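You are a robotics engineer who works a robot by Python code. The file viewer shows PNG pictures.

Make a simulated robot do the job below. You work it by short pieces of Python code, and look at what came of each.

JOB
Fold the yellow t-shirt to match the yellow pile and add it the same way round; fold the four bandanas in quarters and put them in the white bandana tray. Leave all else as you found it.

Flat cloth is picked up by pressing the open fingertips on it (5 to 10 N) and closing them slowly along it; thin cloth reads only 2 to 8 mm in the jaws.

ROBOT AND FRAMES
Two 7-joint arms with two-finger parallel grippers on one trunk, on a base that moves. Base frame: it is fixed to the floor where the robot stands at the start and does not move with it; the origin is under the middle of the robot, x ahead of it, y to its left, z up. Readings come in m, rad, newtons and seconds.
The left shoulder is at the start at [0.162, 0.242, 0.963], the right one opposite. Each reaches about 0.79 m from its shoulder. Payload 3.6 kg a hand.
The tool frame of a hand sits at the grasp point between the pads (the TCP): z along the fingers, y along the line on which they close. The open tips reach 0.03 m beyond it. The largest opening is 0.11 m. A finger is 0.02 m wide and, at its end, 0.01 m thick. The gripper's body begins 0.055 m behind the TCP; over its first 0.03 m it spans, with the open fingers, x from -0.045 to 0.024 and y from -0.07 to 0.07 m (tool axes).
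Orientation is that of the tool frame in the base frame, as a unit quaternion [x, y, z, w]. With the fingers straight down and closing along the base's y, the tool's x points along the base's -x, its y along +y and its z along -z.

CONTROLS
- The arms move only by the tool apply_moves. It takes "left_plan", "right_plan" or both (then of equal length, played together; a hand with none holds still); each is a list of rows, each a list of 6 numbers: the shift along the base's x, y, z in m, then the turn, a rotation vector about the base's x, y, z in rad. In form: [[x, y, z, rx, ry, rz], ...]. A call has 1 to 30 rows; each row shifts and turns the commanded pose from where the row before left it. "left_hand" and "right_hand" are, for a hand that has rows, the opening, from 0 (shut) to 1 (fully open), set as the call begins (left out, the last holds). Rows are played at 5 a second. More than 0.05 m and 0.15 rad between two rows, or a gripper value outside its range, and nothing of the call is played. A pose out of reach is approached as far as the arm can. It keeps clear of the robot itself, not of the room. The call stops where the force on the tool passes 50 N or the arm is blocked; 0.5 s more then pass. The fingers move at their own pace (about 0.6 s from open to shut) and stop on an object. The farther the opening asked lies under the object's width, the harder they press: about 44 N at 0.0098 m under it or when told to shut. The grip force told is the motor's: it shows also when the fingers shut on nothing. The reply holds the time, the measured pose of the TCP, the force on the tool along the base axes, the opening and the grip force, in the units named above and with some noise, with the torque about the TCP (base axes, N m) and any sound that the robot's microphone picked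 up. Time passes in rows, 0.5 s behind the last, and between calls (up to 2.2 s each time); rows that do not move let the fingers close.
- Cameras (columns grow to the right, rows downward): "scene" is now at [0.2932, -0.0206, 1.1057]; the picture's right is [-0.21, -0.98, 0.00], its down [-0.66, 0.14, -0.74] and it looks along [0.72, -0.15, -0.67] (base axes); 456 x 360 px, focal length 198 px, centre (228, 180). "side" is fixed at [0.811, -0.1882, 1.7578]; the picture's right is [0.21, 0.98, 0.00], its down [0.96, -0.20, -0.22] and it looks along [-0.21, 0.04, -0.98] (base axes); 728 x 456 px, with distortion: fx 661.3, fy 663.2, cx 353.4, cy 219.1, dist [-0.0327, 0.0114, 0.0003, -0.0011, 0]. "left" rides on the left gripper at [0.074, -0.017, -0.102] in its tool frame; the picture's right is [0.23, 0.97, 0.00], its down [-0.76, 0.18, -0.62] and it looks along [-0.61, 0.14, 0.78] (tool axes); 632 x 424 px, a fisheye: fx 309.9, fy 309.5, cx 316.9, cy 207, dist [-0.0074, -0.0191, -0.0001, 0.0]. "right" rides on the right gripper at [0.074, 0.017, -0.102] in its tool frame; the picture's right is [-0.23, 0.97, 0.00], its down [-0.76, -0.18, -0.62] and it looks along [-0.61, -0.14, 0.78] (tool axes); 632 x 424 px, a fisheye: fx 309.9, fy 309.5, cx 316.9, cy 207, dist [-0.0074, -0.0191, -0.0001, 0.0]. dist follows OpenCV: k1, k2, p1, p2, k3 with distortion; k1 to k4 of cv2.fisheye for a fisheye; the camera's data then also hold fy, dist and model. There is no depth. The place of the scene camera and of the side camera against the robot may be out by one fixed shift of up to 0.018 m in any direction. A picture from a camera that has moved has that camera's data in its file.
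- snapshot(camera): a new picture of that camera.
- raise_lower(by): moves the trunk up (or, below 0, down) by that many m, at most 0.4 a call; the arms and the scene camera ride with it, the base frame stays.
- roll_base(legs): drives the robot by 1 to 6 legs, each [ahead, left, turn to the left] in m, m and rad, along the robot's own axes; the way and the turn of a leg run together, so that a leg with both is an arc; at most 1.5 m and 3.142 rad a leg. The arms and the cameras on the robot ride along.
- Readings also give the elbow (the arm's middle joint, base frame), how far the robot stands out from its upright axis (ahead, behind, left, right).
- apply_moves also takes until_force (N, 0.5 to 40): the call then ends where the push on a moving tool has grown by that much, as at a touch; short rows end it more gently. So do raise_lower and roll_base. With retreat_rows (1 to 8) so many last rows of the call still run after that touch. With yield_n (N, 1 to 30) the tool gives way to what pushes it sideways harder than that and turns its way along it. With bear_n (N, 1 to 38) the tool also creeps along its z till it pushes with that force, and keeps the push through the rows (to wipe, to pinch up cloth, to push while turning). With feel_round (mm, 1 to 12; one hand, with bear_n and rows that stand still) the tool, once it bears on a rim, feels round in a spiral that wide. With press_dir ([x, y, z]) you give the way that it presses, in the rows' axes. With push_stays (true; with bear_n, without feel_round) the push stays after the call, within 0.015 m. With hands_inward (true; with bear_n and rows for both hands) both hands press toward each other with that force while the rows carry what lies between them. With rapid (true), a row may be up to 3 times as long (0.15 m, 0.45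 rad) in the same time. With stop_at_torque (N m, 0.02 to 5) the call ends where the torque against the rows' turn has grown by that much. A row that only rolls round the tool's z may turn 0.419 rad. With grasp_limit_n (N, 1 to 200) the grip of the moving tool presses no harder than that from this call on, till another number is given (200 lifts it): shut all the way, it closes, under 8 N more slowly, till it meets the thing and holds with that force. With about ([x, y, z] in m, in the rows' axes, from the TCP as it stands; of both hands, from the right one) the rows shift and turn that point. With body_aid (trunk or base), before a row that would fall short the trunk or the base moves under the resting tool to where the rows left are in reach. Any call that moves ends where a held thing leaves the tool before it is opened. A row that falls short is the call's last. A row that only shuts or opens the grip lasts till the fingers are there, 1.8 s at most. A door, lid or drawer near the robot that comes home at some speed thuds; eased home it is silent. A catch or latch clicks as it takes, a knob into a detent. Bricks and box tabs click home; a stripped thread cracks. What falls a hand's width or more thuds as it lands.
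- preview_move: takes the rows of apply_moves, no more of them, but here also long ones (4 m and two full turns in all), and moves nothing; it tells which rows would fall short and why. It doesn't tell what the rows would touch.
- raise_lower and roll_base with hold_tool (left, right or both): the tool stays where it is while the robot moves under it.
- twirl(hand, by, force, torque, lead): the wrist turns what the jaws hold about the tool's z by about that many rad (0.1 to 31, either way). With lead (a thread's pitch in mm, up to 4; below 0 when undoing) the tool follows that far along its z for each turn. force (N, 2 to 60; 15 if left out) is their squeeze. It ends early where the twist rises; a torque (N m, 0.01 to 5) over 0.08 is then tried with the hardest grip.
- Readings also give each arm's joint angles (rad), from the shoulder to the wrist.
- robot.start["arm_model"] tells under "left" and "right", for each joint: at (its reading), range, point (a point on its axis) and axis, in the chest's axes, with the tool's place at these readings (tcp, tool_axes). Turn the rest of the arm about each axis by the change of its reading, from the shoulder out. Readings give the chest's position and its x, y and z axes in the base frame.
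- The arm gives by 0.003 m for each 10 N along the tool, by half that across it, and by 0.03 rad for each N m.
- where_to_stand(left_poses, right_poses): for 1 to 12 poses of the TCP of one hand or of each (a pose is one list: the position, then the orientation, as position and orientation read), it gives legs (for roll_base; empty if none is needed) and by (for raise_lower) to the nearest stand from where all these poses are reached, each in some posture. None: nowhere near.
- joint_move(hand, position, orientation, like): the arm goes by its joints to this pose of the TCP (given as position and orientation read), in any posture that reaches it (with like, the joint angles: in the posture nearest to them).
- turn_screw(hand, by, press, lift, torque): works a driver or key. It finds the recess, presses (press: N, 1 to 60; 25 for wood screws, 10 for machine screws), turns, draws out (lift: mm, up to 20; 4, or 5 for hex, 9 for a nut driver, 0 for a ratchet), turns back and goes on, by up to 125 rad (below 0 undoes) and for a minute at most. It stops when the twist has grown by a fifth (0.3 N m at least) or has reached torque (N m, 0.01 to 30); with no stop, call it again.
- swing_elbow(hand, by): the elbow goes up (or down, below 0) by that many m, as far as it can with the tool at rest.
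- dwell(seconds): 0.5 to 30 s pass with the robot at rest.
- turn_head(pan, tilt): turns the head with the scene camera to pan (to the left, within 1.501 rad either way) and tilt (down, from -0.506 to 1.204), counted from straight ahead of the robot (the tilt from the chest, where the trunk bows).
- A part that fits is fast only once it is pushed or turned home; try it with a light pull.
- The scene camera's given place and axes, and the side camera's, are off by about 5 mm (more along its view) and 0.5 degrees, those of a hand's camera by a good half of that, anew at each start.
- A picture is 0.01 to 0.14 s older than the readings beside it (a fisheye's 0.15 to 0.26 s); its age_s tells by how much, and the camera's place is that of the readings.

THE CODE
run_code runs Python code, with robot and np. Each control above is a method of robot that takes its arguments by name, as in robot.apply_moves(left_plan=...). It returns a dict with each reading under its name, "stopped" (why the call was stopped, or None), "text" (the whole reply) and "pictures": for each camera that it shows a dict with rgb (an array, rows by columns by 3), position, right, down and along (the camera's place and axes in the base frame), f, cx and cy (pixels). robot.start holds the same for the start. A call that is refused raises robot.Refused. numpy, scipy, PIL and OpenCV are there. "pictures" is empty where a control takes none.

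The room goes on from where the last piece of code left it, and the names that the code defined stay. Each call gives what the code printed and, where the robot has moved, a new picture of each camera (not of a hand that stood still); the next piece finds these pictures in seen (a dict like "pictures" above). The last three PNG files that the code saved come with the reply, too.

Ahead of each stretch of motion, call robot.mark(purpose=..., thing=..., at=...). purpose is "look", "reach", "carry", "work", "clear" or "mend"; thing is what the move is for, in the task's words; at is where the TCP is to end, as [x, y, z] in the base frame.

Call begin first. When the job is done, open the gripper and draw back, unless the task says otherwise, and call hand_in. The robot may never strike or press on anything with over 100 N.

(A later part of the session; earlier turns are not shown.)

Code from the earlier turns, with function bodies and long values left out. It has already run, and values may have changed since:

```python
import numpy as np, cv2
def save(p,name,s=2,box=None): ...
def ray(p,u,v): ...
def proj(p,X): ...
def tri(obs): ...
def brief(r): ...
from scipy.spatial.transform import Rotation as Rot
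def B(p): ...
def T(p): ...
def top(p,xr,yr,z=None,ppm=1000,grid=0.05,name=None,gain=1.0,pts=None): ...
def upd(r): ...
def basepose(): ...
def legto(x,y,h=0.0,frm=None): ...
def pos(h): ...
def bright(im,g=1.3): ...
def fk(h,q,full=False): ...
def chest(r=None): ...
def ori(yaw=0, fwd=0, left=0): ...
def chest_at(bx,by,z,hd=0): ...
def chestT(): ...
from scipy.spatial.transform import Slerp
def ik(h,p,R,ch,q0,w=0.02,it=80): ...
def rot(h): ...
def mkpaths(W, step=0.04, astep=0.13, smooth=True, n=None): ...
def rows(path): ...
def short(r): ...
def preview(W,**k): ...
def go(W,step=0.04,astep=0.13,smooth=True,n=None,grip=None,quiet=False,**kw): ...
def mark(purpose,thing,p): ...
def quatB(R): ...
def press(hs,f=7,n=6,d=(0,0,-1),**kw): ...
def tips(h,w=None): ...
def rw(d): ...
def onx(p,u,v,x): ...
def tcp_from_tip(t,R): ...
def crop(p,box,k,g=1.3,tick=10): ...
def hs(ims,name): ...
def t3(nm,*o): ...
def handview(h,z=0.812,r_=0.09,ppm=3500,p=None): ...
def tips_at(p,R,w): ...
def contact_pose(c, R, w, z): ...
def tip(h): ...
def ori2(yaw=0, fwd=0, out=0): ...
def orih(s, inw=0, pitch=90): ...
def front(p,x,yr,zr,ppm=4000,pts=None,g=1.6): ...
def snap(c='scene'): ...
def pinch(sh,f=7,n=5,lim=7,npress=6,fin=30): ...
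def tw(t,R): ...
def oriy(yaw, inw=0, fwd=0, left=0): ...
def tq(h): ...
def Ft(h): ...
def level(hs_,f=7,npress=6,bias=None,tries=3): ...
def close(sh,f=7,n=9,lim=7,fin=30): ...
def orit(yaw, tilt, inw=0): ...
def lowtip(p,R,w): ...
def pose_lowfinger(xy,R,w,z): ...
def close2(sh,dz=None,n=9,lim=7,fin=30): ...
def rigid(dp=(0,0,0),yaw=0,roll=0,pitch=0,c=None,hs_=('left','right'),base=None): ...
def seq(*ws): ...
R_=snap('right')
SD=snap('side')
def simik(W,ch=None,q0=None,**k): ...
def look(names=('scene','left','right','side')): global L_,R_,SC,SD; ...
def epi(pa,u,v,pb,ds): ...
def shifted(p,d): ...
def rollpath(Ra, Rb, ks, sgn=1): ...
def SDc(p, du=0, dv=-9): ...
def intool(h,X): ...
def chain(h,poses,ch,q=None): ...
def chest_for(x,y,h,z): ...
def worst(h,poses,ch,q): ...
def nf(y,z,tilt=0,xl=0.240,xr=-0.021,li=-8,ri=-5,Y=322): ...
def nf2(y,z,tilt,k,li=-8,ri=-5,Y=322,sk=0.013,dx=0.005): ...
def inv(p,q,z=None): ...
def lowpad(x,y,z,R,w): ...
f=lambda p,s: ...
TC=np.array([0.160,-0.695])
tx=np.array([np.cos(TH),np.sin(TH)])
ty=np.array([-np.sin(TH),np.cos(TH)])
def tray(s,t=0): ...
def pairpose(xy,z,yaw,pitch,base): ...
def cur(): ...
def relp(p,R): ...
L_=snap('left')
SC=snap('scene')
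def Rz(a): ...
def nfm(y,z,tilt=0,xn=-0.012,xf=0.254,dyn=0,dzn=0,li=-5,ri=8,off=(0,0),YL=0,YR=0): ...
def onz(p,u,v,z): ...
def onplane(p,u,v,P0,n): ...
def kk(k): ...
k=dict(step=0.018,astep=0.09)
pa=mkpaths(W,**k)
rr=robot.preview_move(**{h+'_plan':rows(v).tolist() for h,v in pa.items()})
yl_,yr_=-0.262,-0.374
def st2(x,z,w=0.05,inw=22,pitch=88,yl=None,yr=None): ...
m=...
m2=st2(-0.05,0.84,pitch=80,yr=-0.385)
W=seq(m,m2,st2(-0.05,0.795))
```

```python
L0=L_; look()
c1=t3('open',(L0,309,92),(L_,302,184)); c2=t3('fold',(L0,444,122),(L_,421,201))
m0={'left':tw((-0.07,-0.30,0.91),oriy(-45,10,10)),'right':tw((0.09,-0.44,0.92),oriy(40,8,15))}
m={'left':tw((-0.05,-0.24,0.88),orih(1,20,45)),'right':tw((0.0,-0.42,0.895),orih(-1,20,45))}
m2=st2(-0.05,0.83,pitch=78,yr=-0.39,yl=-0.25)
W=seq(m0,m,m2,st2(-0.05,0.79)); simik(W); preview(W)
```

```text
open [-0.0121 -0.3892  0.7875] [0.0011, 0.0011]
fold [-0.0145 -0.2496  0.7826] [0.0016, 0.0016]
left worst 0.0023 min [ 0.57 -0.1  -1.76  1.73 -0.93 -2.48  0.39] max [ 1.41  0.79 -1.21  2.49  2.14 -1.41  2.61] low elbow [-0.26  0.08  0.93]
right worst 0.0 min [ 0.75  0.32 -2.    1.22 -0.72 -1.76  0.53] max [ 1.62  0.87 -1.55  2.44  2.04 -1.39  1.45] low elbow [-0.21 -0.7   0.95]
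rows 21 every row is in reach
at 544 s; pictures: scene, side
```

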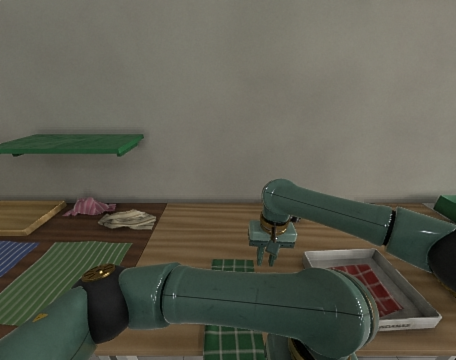

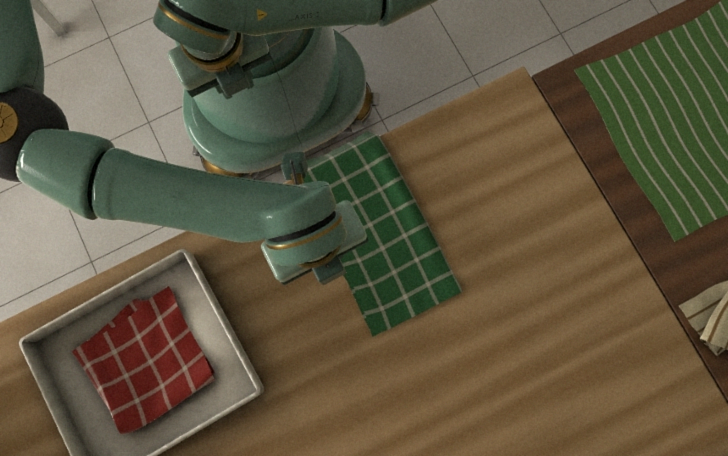

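```python
W=seq(m0,m,m2,st2(-0.045,0.791))
mark('reach','green bandana',W['left'][-1][0])
go(W,grip={'left':0.05,'right':0.05}); look()
hs([crop(L_,(200,60,440,260),3,1.3,10),crop(R_,(190,60,430,260),3,1.6,10)],'a.png')
```

```text
t=549.6 stop=None
  L p=[-0.0733 -0.25    0.7924] z=[ 0.93 -0.38 -0.03] y=[ 0.03 -0.    1.  ] F=[-0.4  1.1  0. ] w=0.0499 g=0.0
  R p=[-0.0735 -0.3851  0.7926] z=[ 0.93  0.37 -0.04] y=[-0.04 -0.   -1.  ] F=[-0.8 -0.1 -0.3] w=0.0499 g=0.0
left joints allow a turn about the tool's z of: [4.538, -2.269]
right joints allow a turn about the tool's z of: [2.269, -4.538]
at 550 s; pictures: scene, right, left, side, a.png
```

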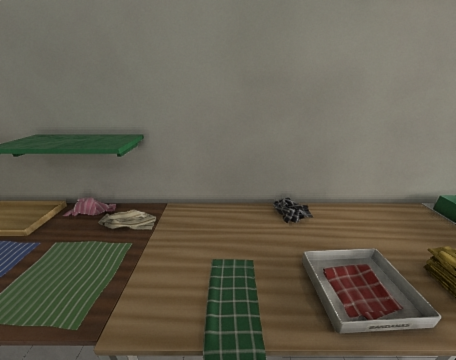

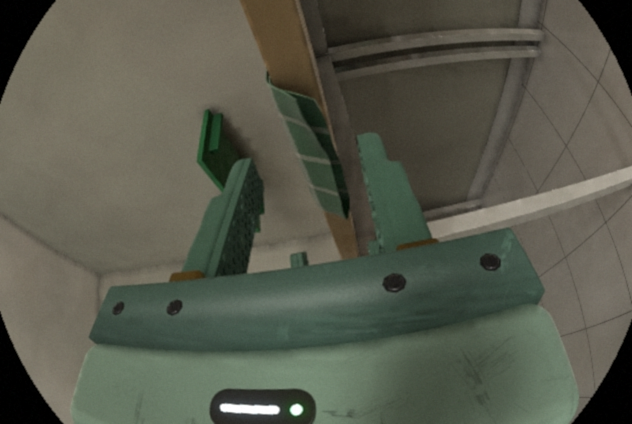

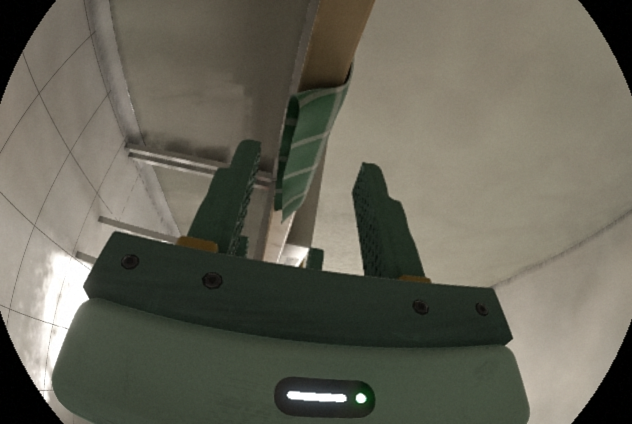

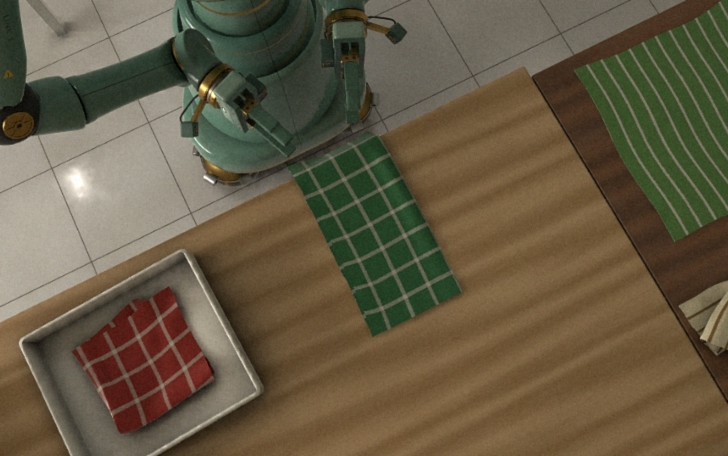

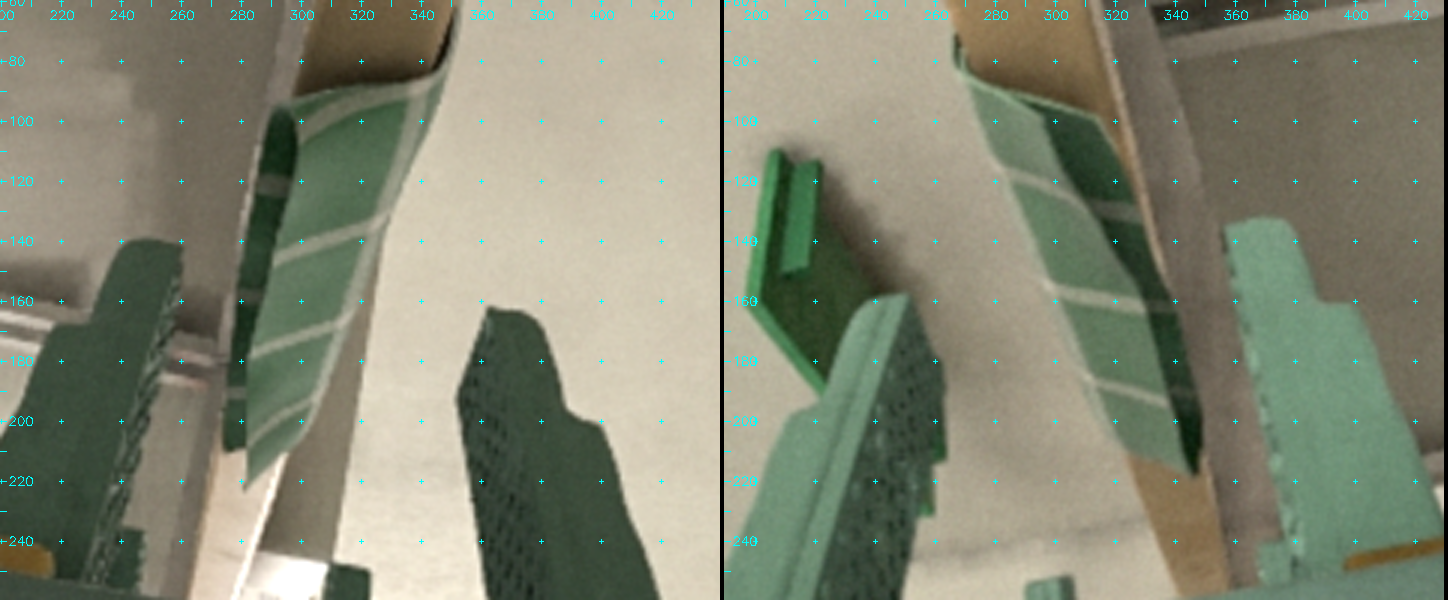

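```python
t3('fold',(L_,293,94),(R_,346,218)); t3('top c',(L_,281,223),(R_,296,98)); t3('bot c',(L_,274,209),(R_,314,99)); t3('bot l',(L_,276,191),(R_,328,131)); t3('bot l',(L_,279,158),(R_,338,161));t3('bot l',(L_,285,121),(R_,346,193))
t3('bend L',(L_,346,82),(R_,323,209)); t3('bend R',(L_,298,207),(R_,268,81))
for p,uv in ((L_,(300,70)),(L_,(272,220)),(R_,(314,70)),(R_,(354,240))):
    print([onplane(p,*uv,(x,0,0),np.array([1.,0,0])).round(4) for x in (0.0,0.004,0.008)])
```

```text
fold [-0.0148 -0.2484  0.7808] [0.0027, 0.0027]
top c [-0.018  -0.3929  0.7898] [0.0004, 0.0004]
bot c [-0.0107 -0.3832  0.7814] [0.0008, 0.0008]
bot l [-0.0095 -0.3548  0.7795] [0.0001, 0.0001]
bot l [-0.0048 -0.3176  0.7777] [0.0008, 0.0008]
bot l [-0.0073 -0.2772  0.7774] [0.0011, 0.0011]
bend L [ 0.0015 -0.244   0.8038] [0.0007, 0.0007]
bend R [ 0.0023 -0.394   0.8033] [0.0012, 0.0012]
[array([ 0.    , -0.2426,  0.7783]), array([ 0.004 , -0.2455,  0.7782]), array([ 0.008 , -0.2483,  0.778 ])]
[array([ 0.    , -0.4273,  0.7805]), array([ 0.004 , -0.4354,  0.7805]), array([ 0.008 , -0.4436,  0.7804])]
[array([ 0.    , -0.3947,  0.7784]), array([ 0.004 , -0.3919,  0.7786]), array([ 0.008 , -0.3892,  0.7787])]
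[array([ 0.    , -0.1618,  0.7827]), array([ 0.004 , -0.1524,  0.7829]), array([ 0.008 , -0.143 ,  0.7832])]
at 550 s; pictures: none, as the robot has not moved
```

```python
yl_,yr_=-0.263,-0.372
mark('reach','green bandana',st2(-0.003,0.805)['left'][0])
r=go(seq(st2(-0.018,0.792),st2(0.004,0.792)),step=0.012,until_force=8,quiet=True)
if not r['stopped']:
    r=go(seq(st2(-0.0005,0.798),st2(-0.004,0.806)),step=0.005,until_force=8)
    look(); hs([crop(L_,(200,60,440,260),3,1.3,10),crop(R_,(190,60,430,260),3,1.6,10)],'a.png')
```

```text
t=554.0 stop=None
  L p=[-0.0325 -0.2515  0.807 ] z=[ 0.93 -0.38 -0.04] y=[0.04 0.   1.  ] F=[-0.4  1.1 -0.3] w=0.0499 g=0.1
  R p=[-0.032  -0.3836  0.8066] z=[ 0.92  0.38 -0.03] y=[-0.03 -0.   -1.  ] F=[-0.8 -0.1 -0.3] w=0.0499 g=0.0
left joints allow a turn about the tool's z of: [4.538, -2.443]
right joints allow a turn about the tool's z of: [2.443, -4.538]
at 554 s; pictures: scene, right, left, side, a.png
```

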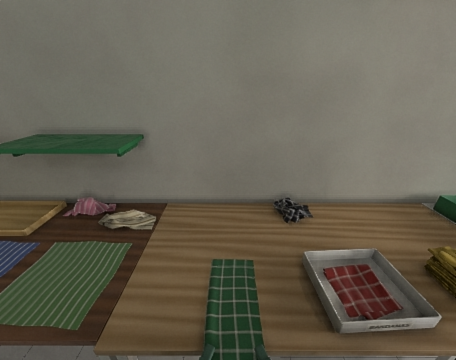

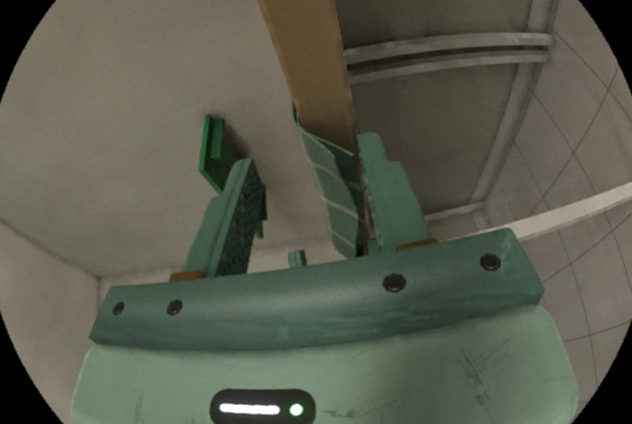

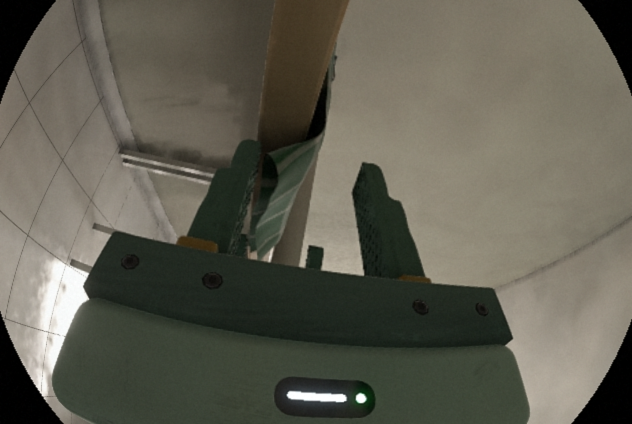

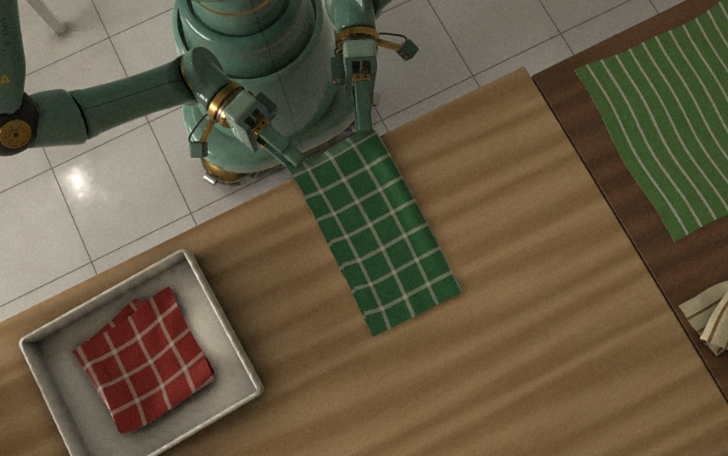

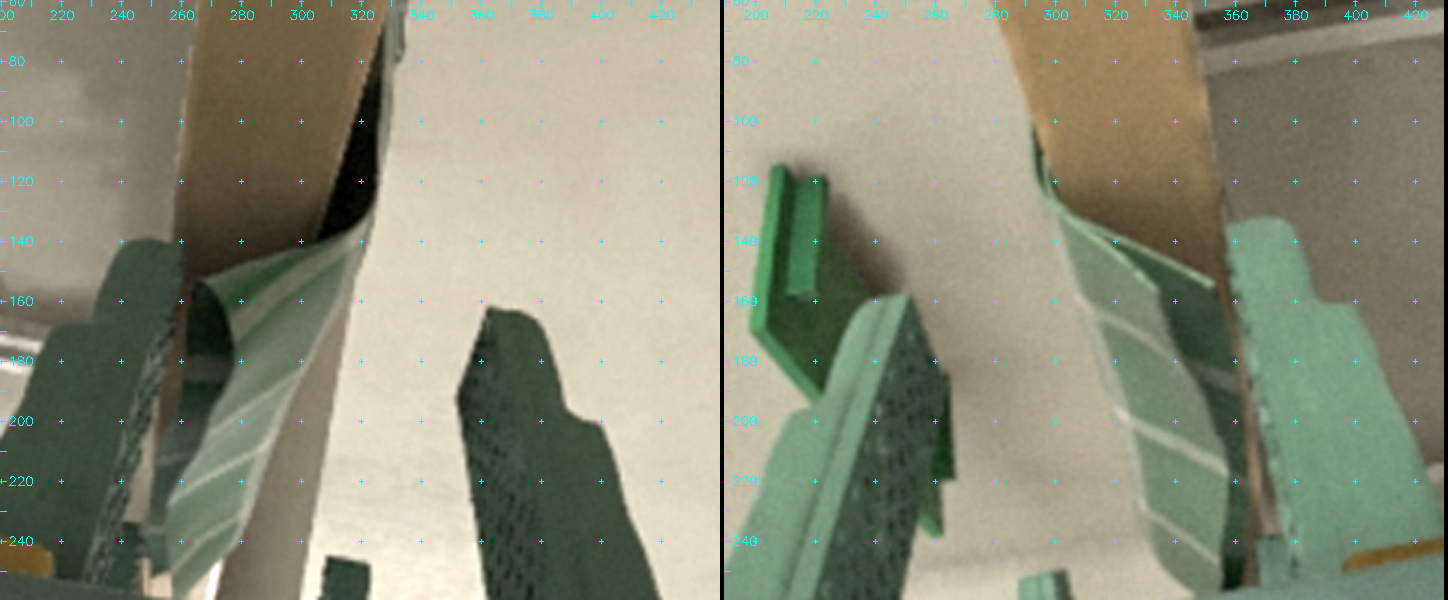

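```python
r=go(seq(st2(-0.006,0.810),st2(-0.003,0.812)),n=4,grip={'left':0.02,'right':0.02})
look(); hs([crop(L_,(200,60,440,260),3,1.3,10),crop(R_,(190,60,430,260),3,1.6,10)],'a.png')
```

```text
t=555.1 stop=None
  L p=[-0.0306 -0.2512  0.8133] z=[ 0.93 -0.38 -0.03] y=[0.03 0.   1.  ] F=[-0.5  1.  -0.2] w=0.0217 g=0.0
  R p=[-0.0308 -0.3826  0.813 ] z=[ 0.93  0.38 -0.04] y=[-0.04 -0.   -1.  ] F=[-0.9 -0.1 -0.3] w=0.0215 g=0.0
left joints allow a turn about the tool's z of: [4.538, -2.443]
right joints allow a turn about the tool's z of: [2.443, -4.538]
at 555 s; pictures: scene, right, left, side, a.png
```

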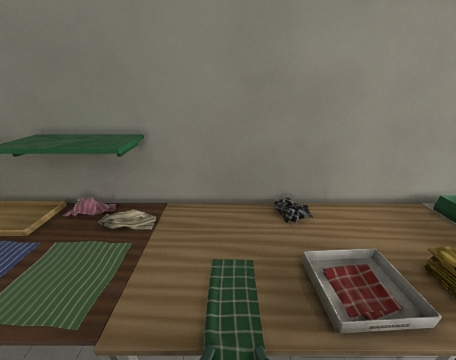

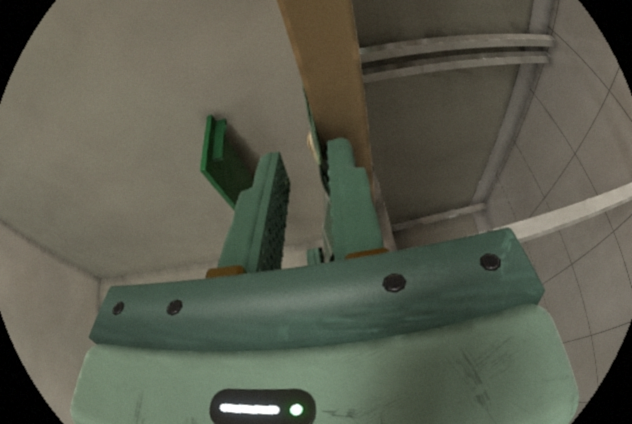

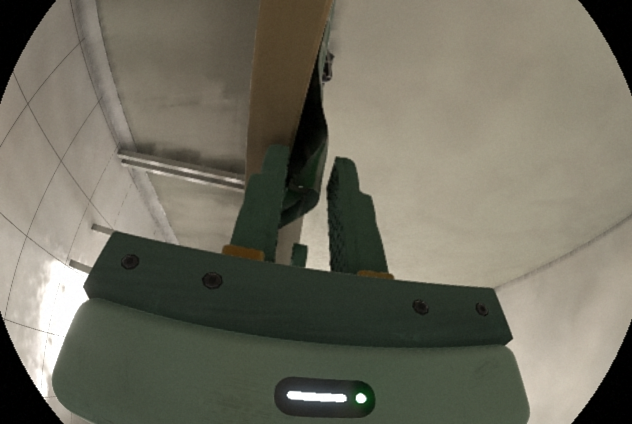

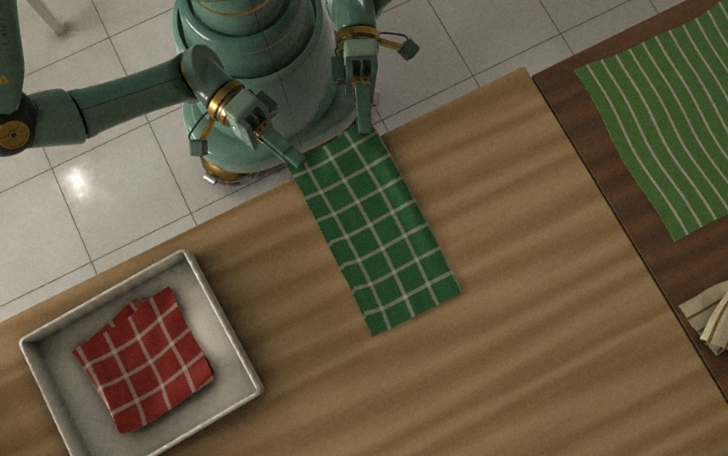

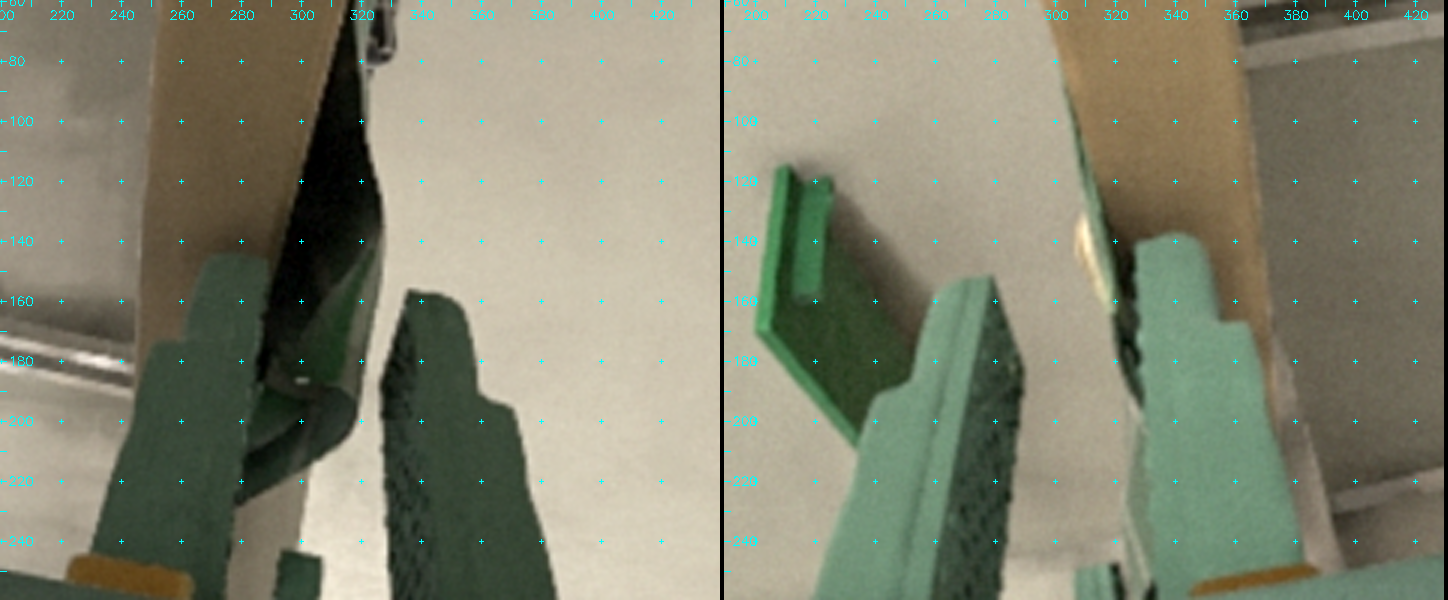

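```python
r=go(seq(st2(-0.002,0.809)),n=4,grip={'left':0,'right':0},grasp_limit_n=30)
if min(r['left_gripper_width'],r['right_gripper_width'])>0.0012:
    b0=cur(); W=seq(rigid((0.012,0,0.03),pitch=-5,base=b0),rigid((0.05,0,0.10),pitch=-22,base=b0),rigid((0.115,0,0.22),pitch=-40,base=b0),rigid((0.17,0,0.35),pitch=-48,base=b0))
    k=dict(step=0.022,astep=0.09); pa=mkpaths(W,**k)
    rr=robot.preview_move(**{h+'_plan':rows(v).tolist() for h,v in pa.items()}); print(len(pa['left'][0]),rr['text'])
    if 'every row' in rr['text']:
        mark('carry','green bandana',W['left'][-1][0]); go(W,**k); look()
```

```text
t=556.5 stop=None
  L p=[-0.0295 -0.2524  0.81  ] z=[ 0.93 -0.38 -0.03] y=[ 0.03 -0.01  1.  ] F=[-0.7  1.   0. ] w=0.0023 g=27.7
  R p=[-0.0295 -0.384   0.8102] z=[ 0.93  0.38 -0.03] y=[-0.03  0.   -1.  ] F=[-0.8 -0.2 -0.4] w=0.0023 g=26.2
left joints allow a turn about the tool's z of: [4.538, -2.443]
right joints allow a turn about the tool's z of: [2.443, -4.538]
20 every row is in reach
t=560.7 stop=None
  L p=[ 0.1501 -0.2519  1.1803] z=[ 0.6  -0.38 -0.71] y=[ 0.76 -0.01  0.65] F=[ 0.1  0.6 -0.4] w=0.0023 g=26.8
  R p=[ 0.1501 -0.3836  1.1805] z=[ 0.6   0.38 -0.71] y=[-0.77  0.01 -0.64] F=[-0.6 -0.2 -0.3] w=0.0023 g=26.7
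left joints allow a turn about the tool's z of: [2.967, -2.967]
right joints allow a turn about the tool's z of: [3.142, -2.967]
at 562 s; pictures: scene, right, left, side
```

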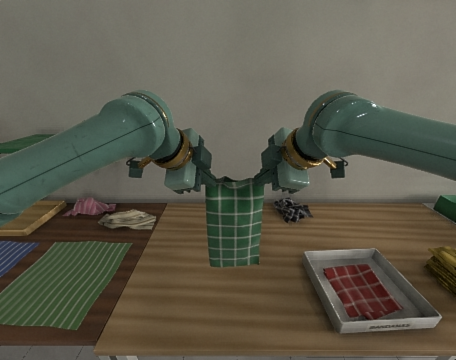

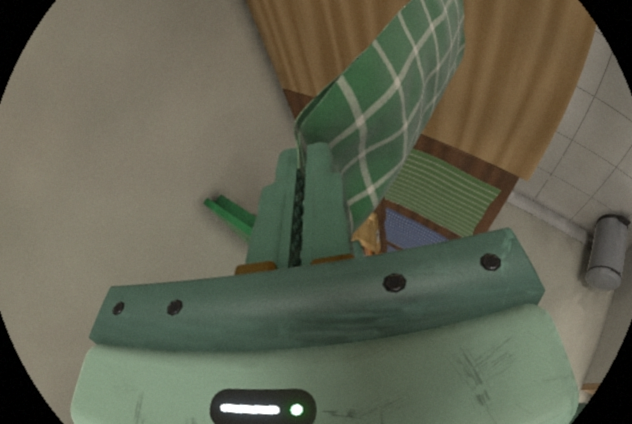

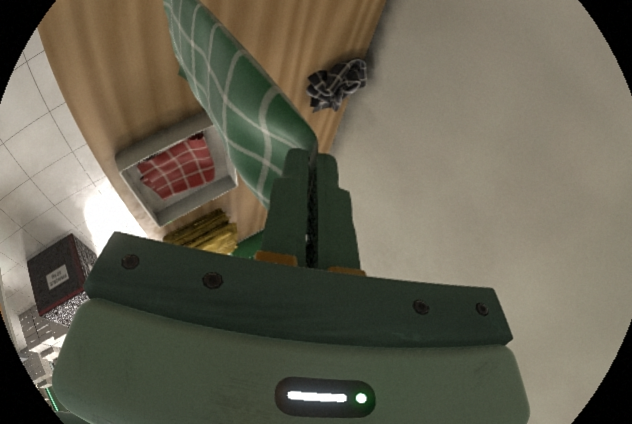

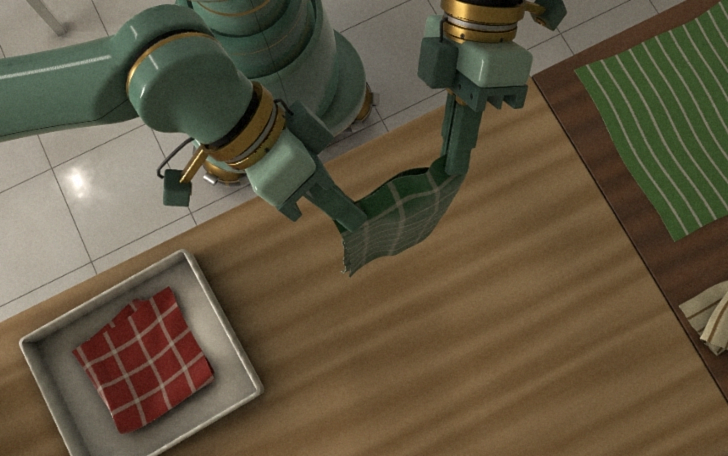

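```python
hs([crop(SC,(190,160,285,280),6,1.5,10),crop(SD,(320,140,480,290),5,1.4,10)],'a.png')
hs([top(SD,(0.02,0.31),(-0.86,-0.53),z=0.815,ppm=2000,gain=1.3),top(SC,(0.02,0.31),(-0.86,-0.53),z=0.815,ppm=2000,gain=1.3)],'b.png')
print(tip('left'),tip('right'),TC,tx,ty)
t3('br',(SC,260,265),(SD,349,275))
```

```text
[ 0.168  -0.2632  1.159 ] [ 0.168  -0.3724  1.1593] [ 0.16  -0.695] [0.9986 0.0523] [-0.0523  0.9986]
br [ 0.1866 -0.3938  0.8738] [0.0081, 0.0081]
at 562 s; pictures: a.png, b.png
```

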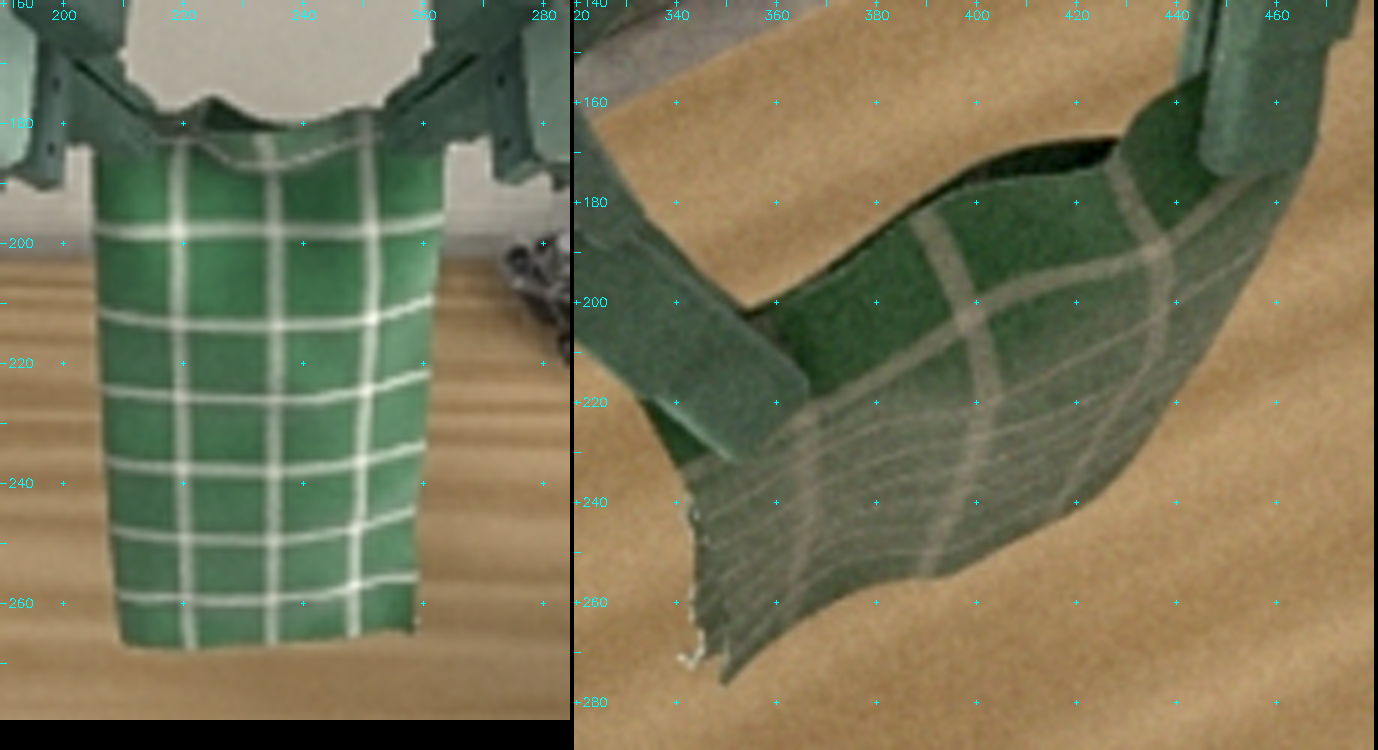

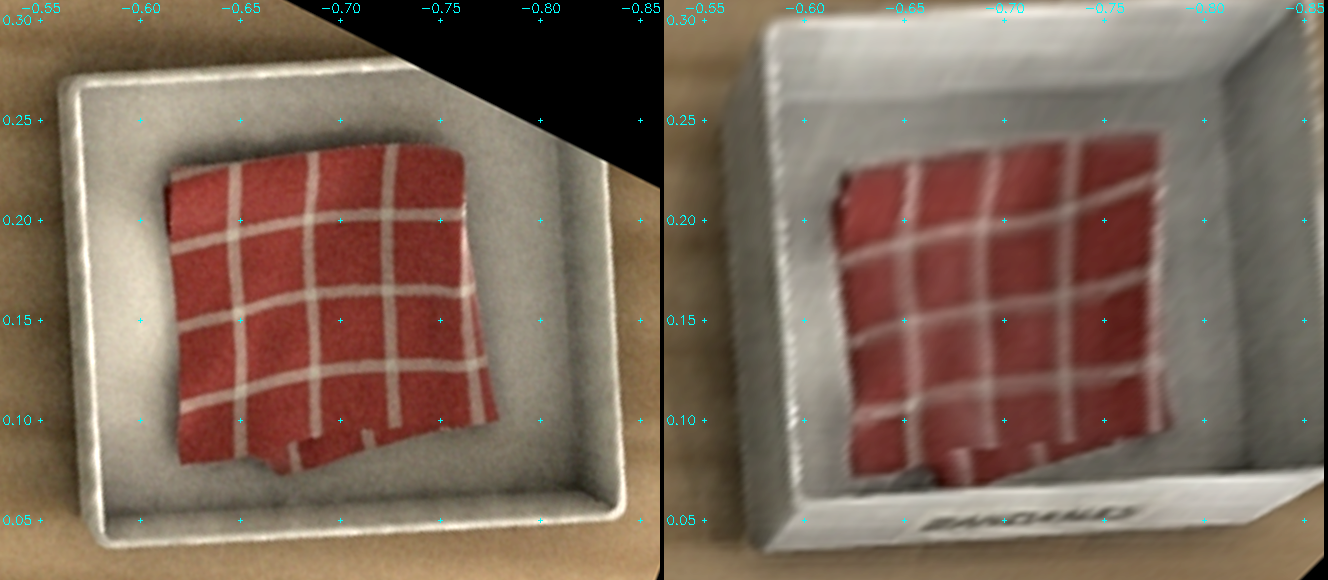

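```python
mark('carry','green bandana',(0.2,-0.63,1.18))
r=upd(robot.roll_base(legs=[legto(-0.385,-0.695,0.0)])); print(basepose(),tip('left'),tip('right'))
b1=cur(); d=tip('left')-tip('right'); y0=np.degrees(np.arctan2(d[1],d[0]))-90; print(y0)
def pp(s,z,pitch=0,t=0.003,yaw=4): return pairpose(tray(s,t),z,yaw-y0,pitch,b1)
W=seq(pp(-0.075,1.155),pp(-0.102,1.122),pp(-0.092,1.097),pp(-0.005,1.015),pp(0.082,0.936))
k=dict(step=0.016,astep=0.06); pa=mkpaths(W,**k); print(len(pa['left'][0])); preview(W,**k)
```

```text
[-0.3825 -0.6961 -0.0027] [ 0.2215 -0.6453  1.1587] [ 0.2209 -0.7542  1.1588]
-0.3438700548708056
29
rows 28 every row is in reach
at 565 s; pictures: scene, right, left, side
```

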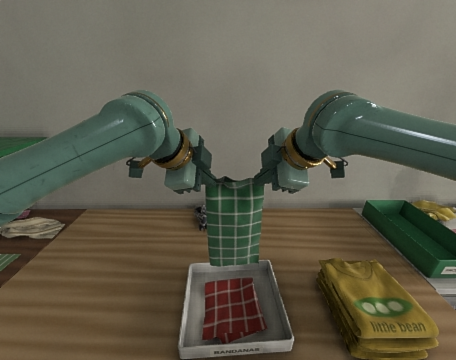

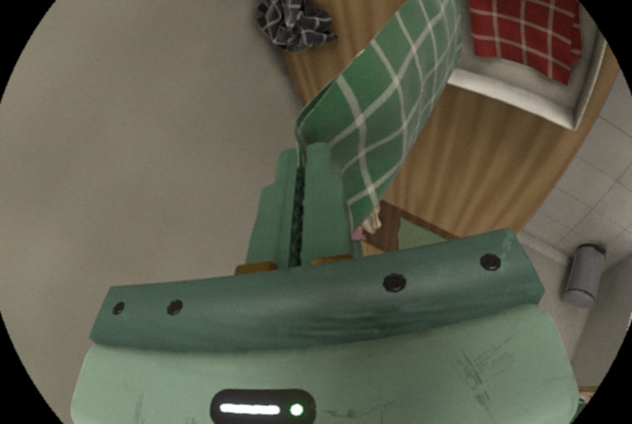

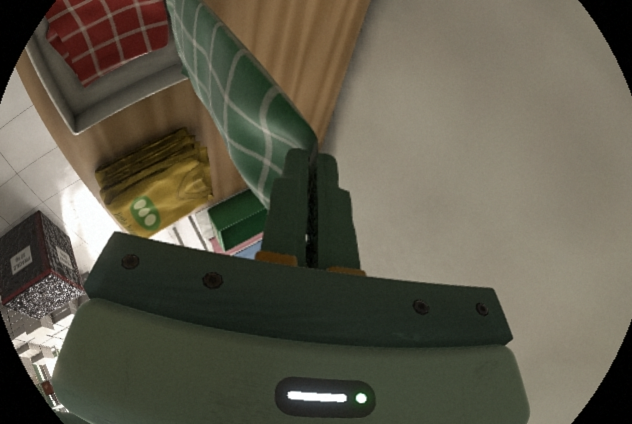

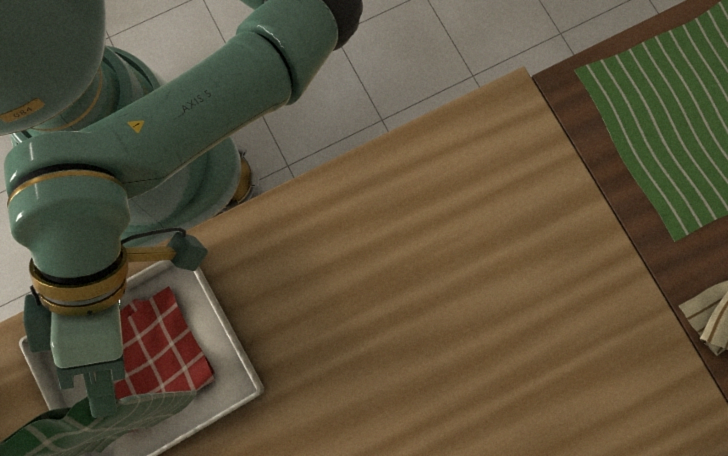

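```python
mark('carry','green bandana',pp(-0.1,1.118)['left'][0])
go(seq(pp(-0.065,1.155),pp(-0.099,1.118)),step=0.018,quiet=True); upd(robot.dwell(seconds=1.5)); look()
im0=crop(SC,(170,230,300,360),5,1.4,10)
mark('work','green bandana',pp(0.082,0.936)['left'][0])
go(seq(pp(-0.090,1.097),pp(-0.004,1.015),pp(0.082,0.936)),step=0.015); upd(robot.dwell(seconds=0.5)); look()
hs([im0,crop(SC,(170,230,300,360),5,1.4,10)],'a.png')
hs([top(p,(0.02,0.31),(-0.86,-0.53),z=0.82,ppm=1500,gain=1.3) for p in (SC,L_,R_)],'b.png')
```

```text
t=574.2 stop=None
  L p=[ 0.2194 -0.6233  0.9562] z=[ 0.62 -0.33 -0.71] y=[0.76 0.05 0.65] F=[-0.1  0.7 -0.2] w=0.0023 g=26.5
  R p=[ 0.2276 -0.7546  0.9574] z=[ 0.57  0.41 -0.71] y=[-0.76 -0.05 -0.64] F=[-0.7 -0.   0.1] w=0.0023 g=26.7
left joints allow a turn about the tool's z of: [3.84, -3.84]
right joints allow a turn about the tool's z of: [4.014, -3.84]
at 575 s; pictures: scene, right, left, side, a.png, b.png
```

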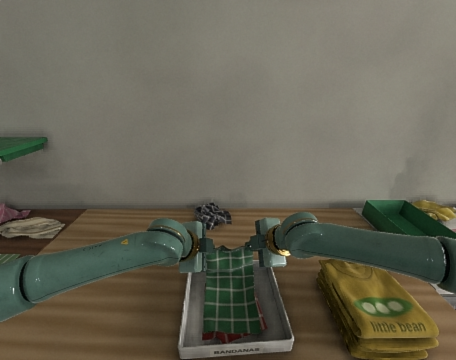

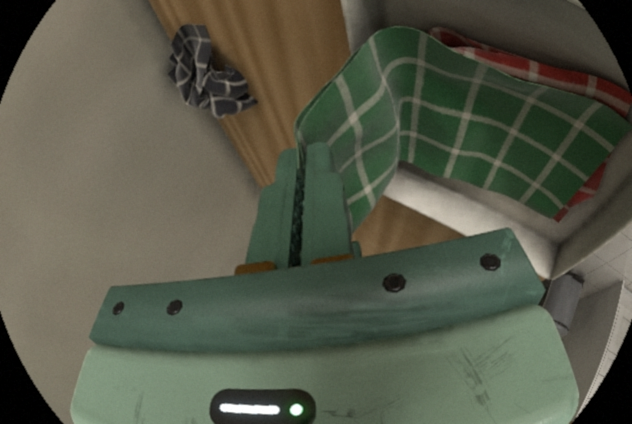

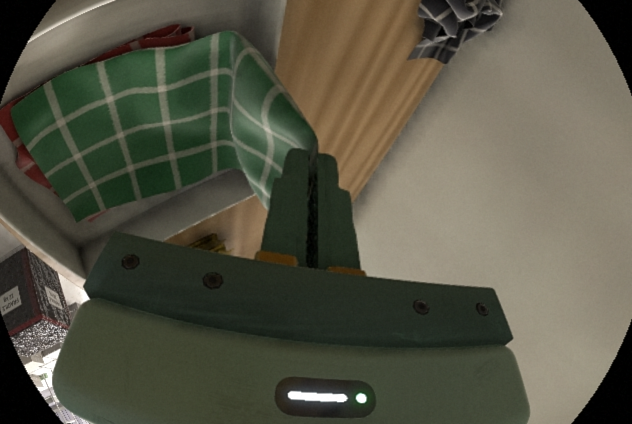

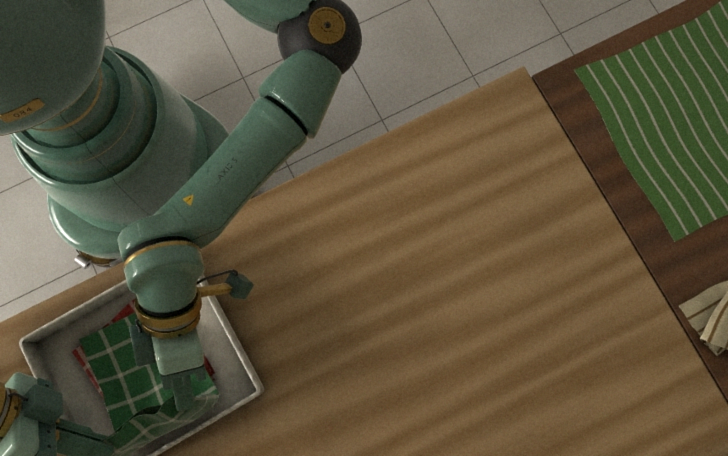

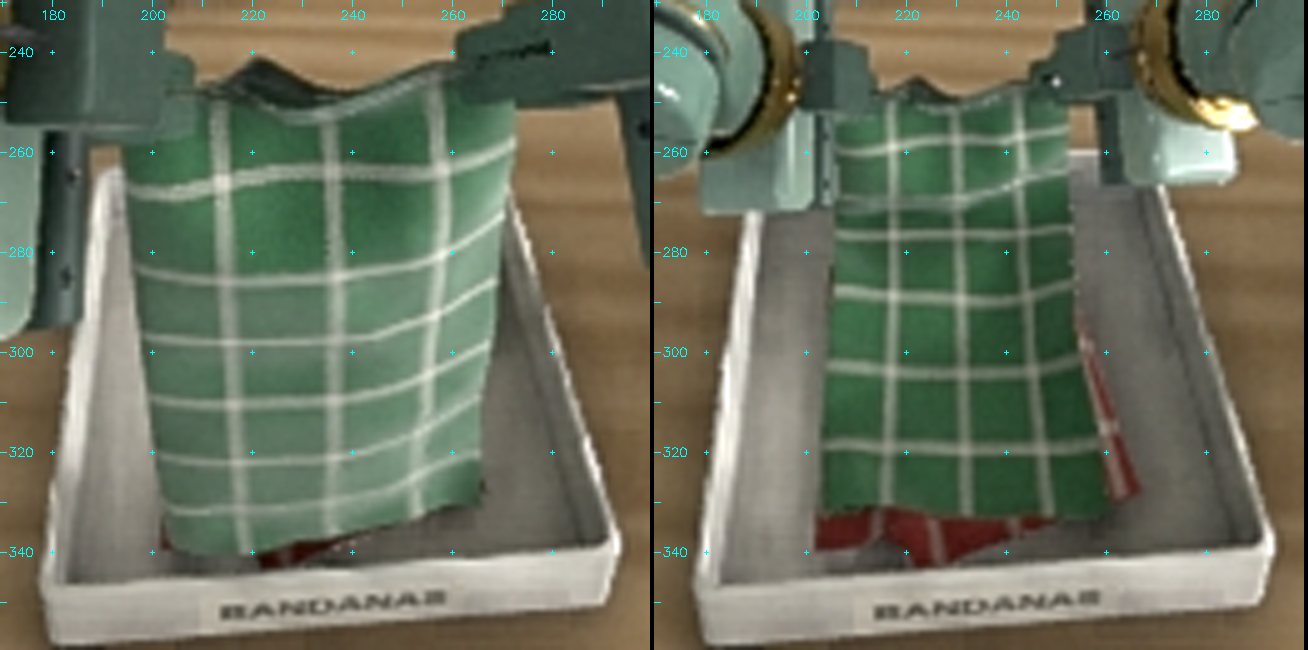

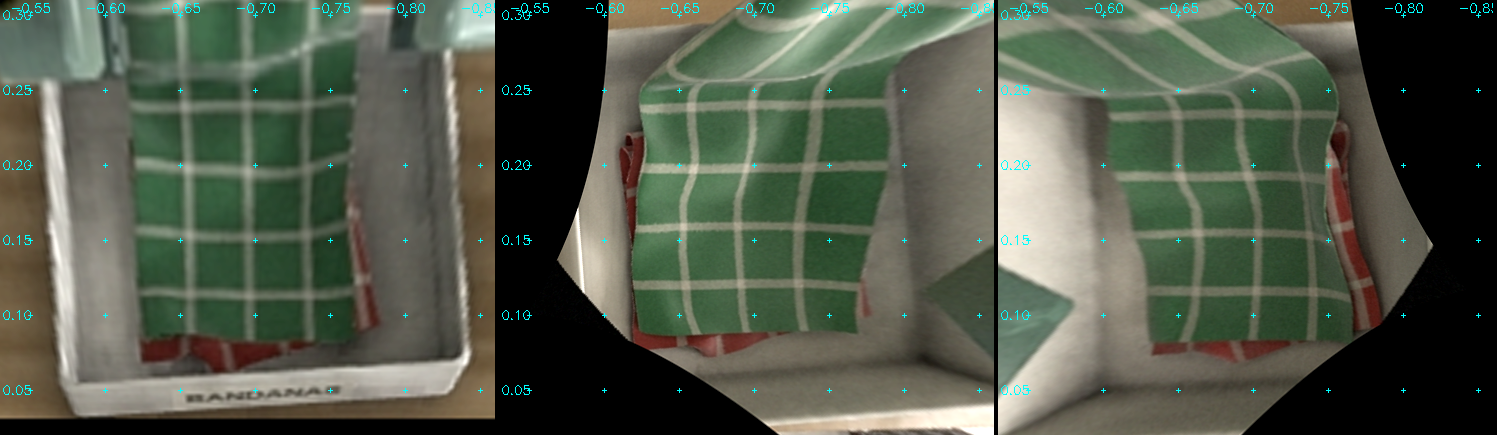

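```python
def px(x,z,pitch=0,y=-0.694,yaw=0.5): return pairpose(np.array([x,y]),z,yaw-y0,pitch,b1)
W=seq(px(0.20,0.936,-2,-0.692,3),px(0.152,0.908,-4,-0.693,1.5),px(0.122,0.865,-5),px(0.110,0.836,-5))
mark('work','green bandana',W['left'][-1][0])
go(W,step=0.013); upd(robot.dwell(seconds=0.5)); look()
hs([crop(SC,(170,250,300,360),5,1.4,10)],'a.png')
hs([top(p,(0.02,0.31),(-0.86,-0.53),z=0.825,ppm=1500,gain=1.3) for p in (SD,L_,R_)],'b.png')
```

```text
t=577.9 stop=None
  L p=[ 0.0928 -0.6278  0.8593] z=[ 0.54 -0.38 -0.75] y=[0.81 0.   0.58] F=[0.1 0.5 0. ] w=0.0023 g=26.8
  R p=[ 0.0944 -0.7592  0.8589] z=[ 0.53  0.38 -0.76] y=[-0.82 -0.   -0.57] F=[-0.5  0.   0.3] w=0.0023 g=26.9
left joints allow a turn about the tool's z of: [4.189, -3.84]
right joints allow a turn about the tool's z of: [3.84, -4.189]
at 579 s; pictures: scene, right, left, side, a.png, b.png
```

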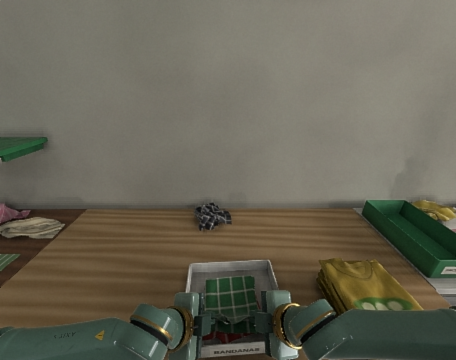

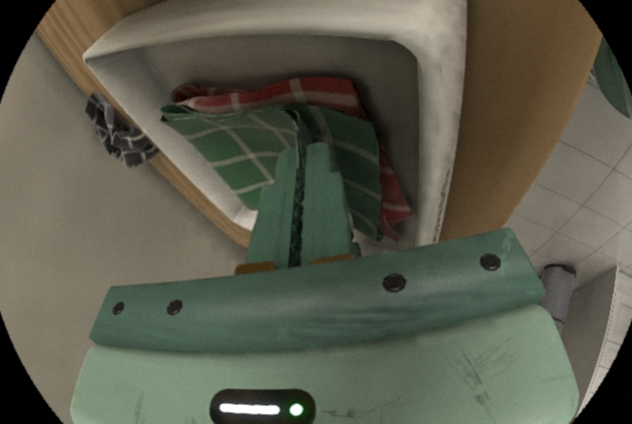

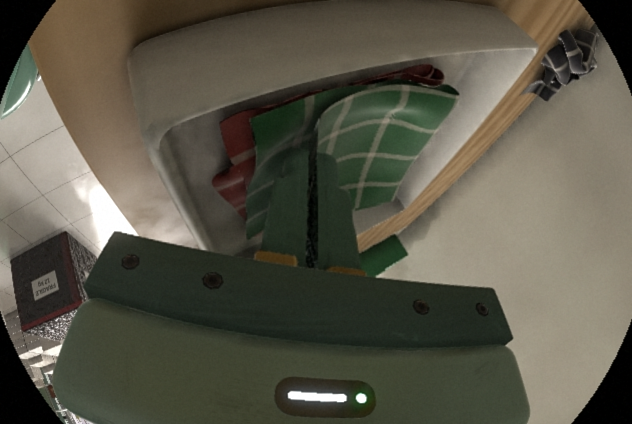

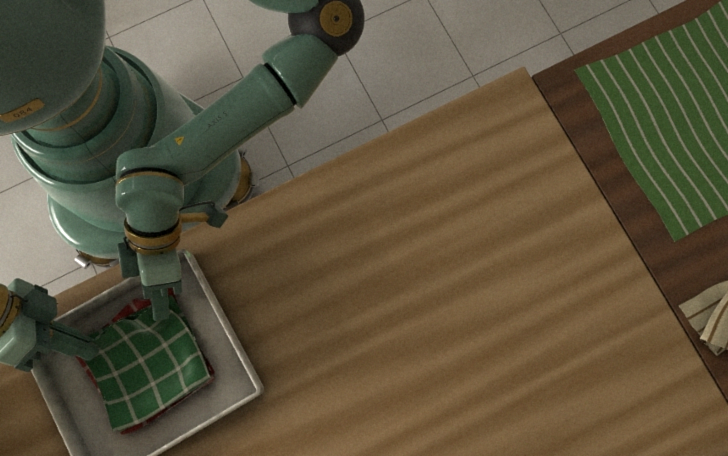

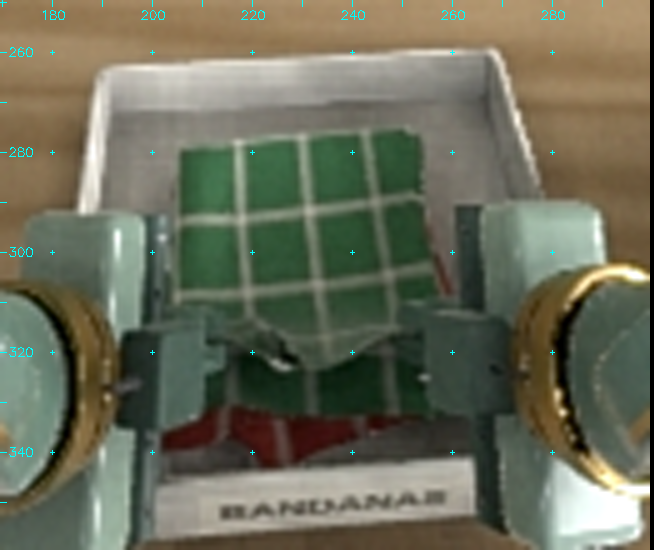

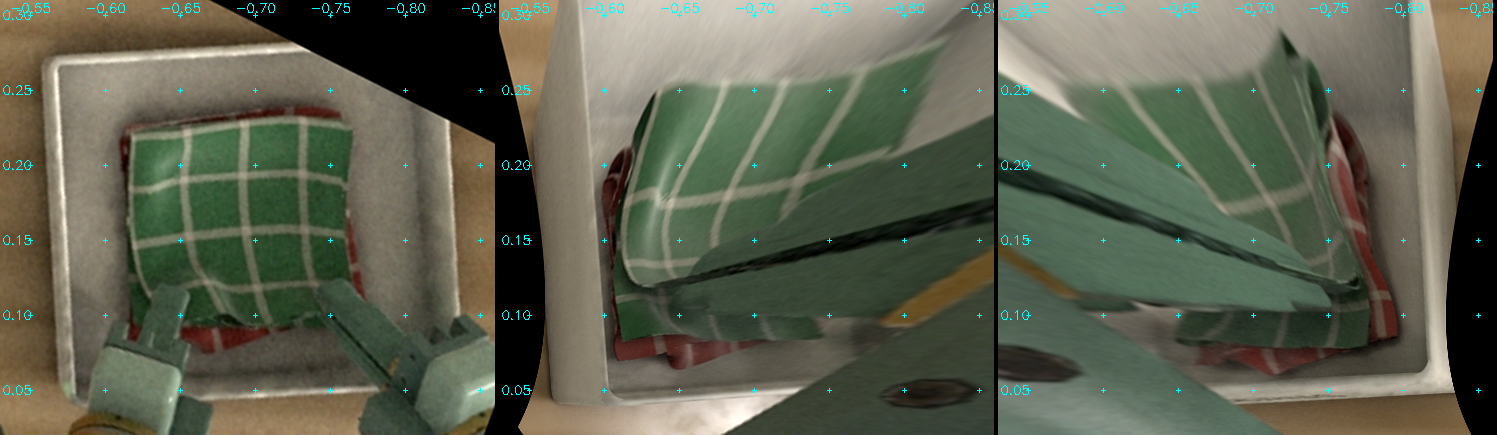

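```python
def spread(w,d): return {h:(p+np.array([0,d if h=='left' else -d,0]),R) for h,(p,R) in w.items()}
W=seq(spread(px(0.098,0.846,-6),0.004),spread(px(0.086,0.872,-12),0.012),spread(px(0.10,0.97,-20),0.04))
mark('clear','green bandana',W['left'][-1][0])
upd(robot.apply_moves(left_plan=[[0]*6],right_plan=[[0]*6],left_hand=0.015/0.11,right_hand=0.015/0.11))
go(W,step=0.016); look()
hs([crop(SC,(170,250,300,360),5,1.4,10),crop(SC,(185,190,245,240),10,1.6,10)],'a.png')
hs([top(p,(0.02,0.31),(-0.86,-0.53),z=0.825,ppm=1500,gain=1.3) for p in (SD,L_,R_)],'b.png')
```

```text
t=581.7 stop=None
  L p=[ 0.09   -0.5885  0.9955] z=[ 0.32 -0.39 -0.87] y=[0.94 0.   0.34] F=[ 0.2  0.4 -0.2] w=0.0154 g=0.0
  R p=[ 0.0918 -0.7996  0.9972] z=[ 0.32  0.37 -0.87] y=[-0.94 -0.01 -0.34] F=[-0.6  0.2 -0.2] w=0.0154 g=0.0
left joints allow a turn about the tool's z of: [2.967, -2.793]
right joints allow a turn about the tool's z of: [2.793, -2.967]
at 582 s; pictures: scene, right, left, side, a.png, b.png
```

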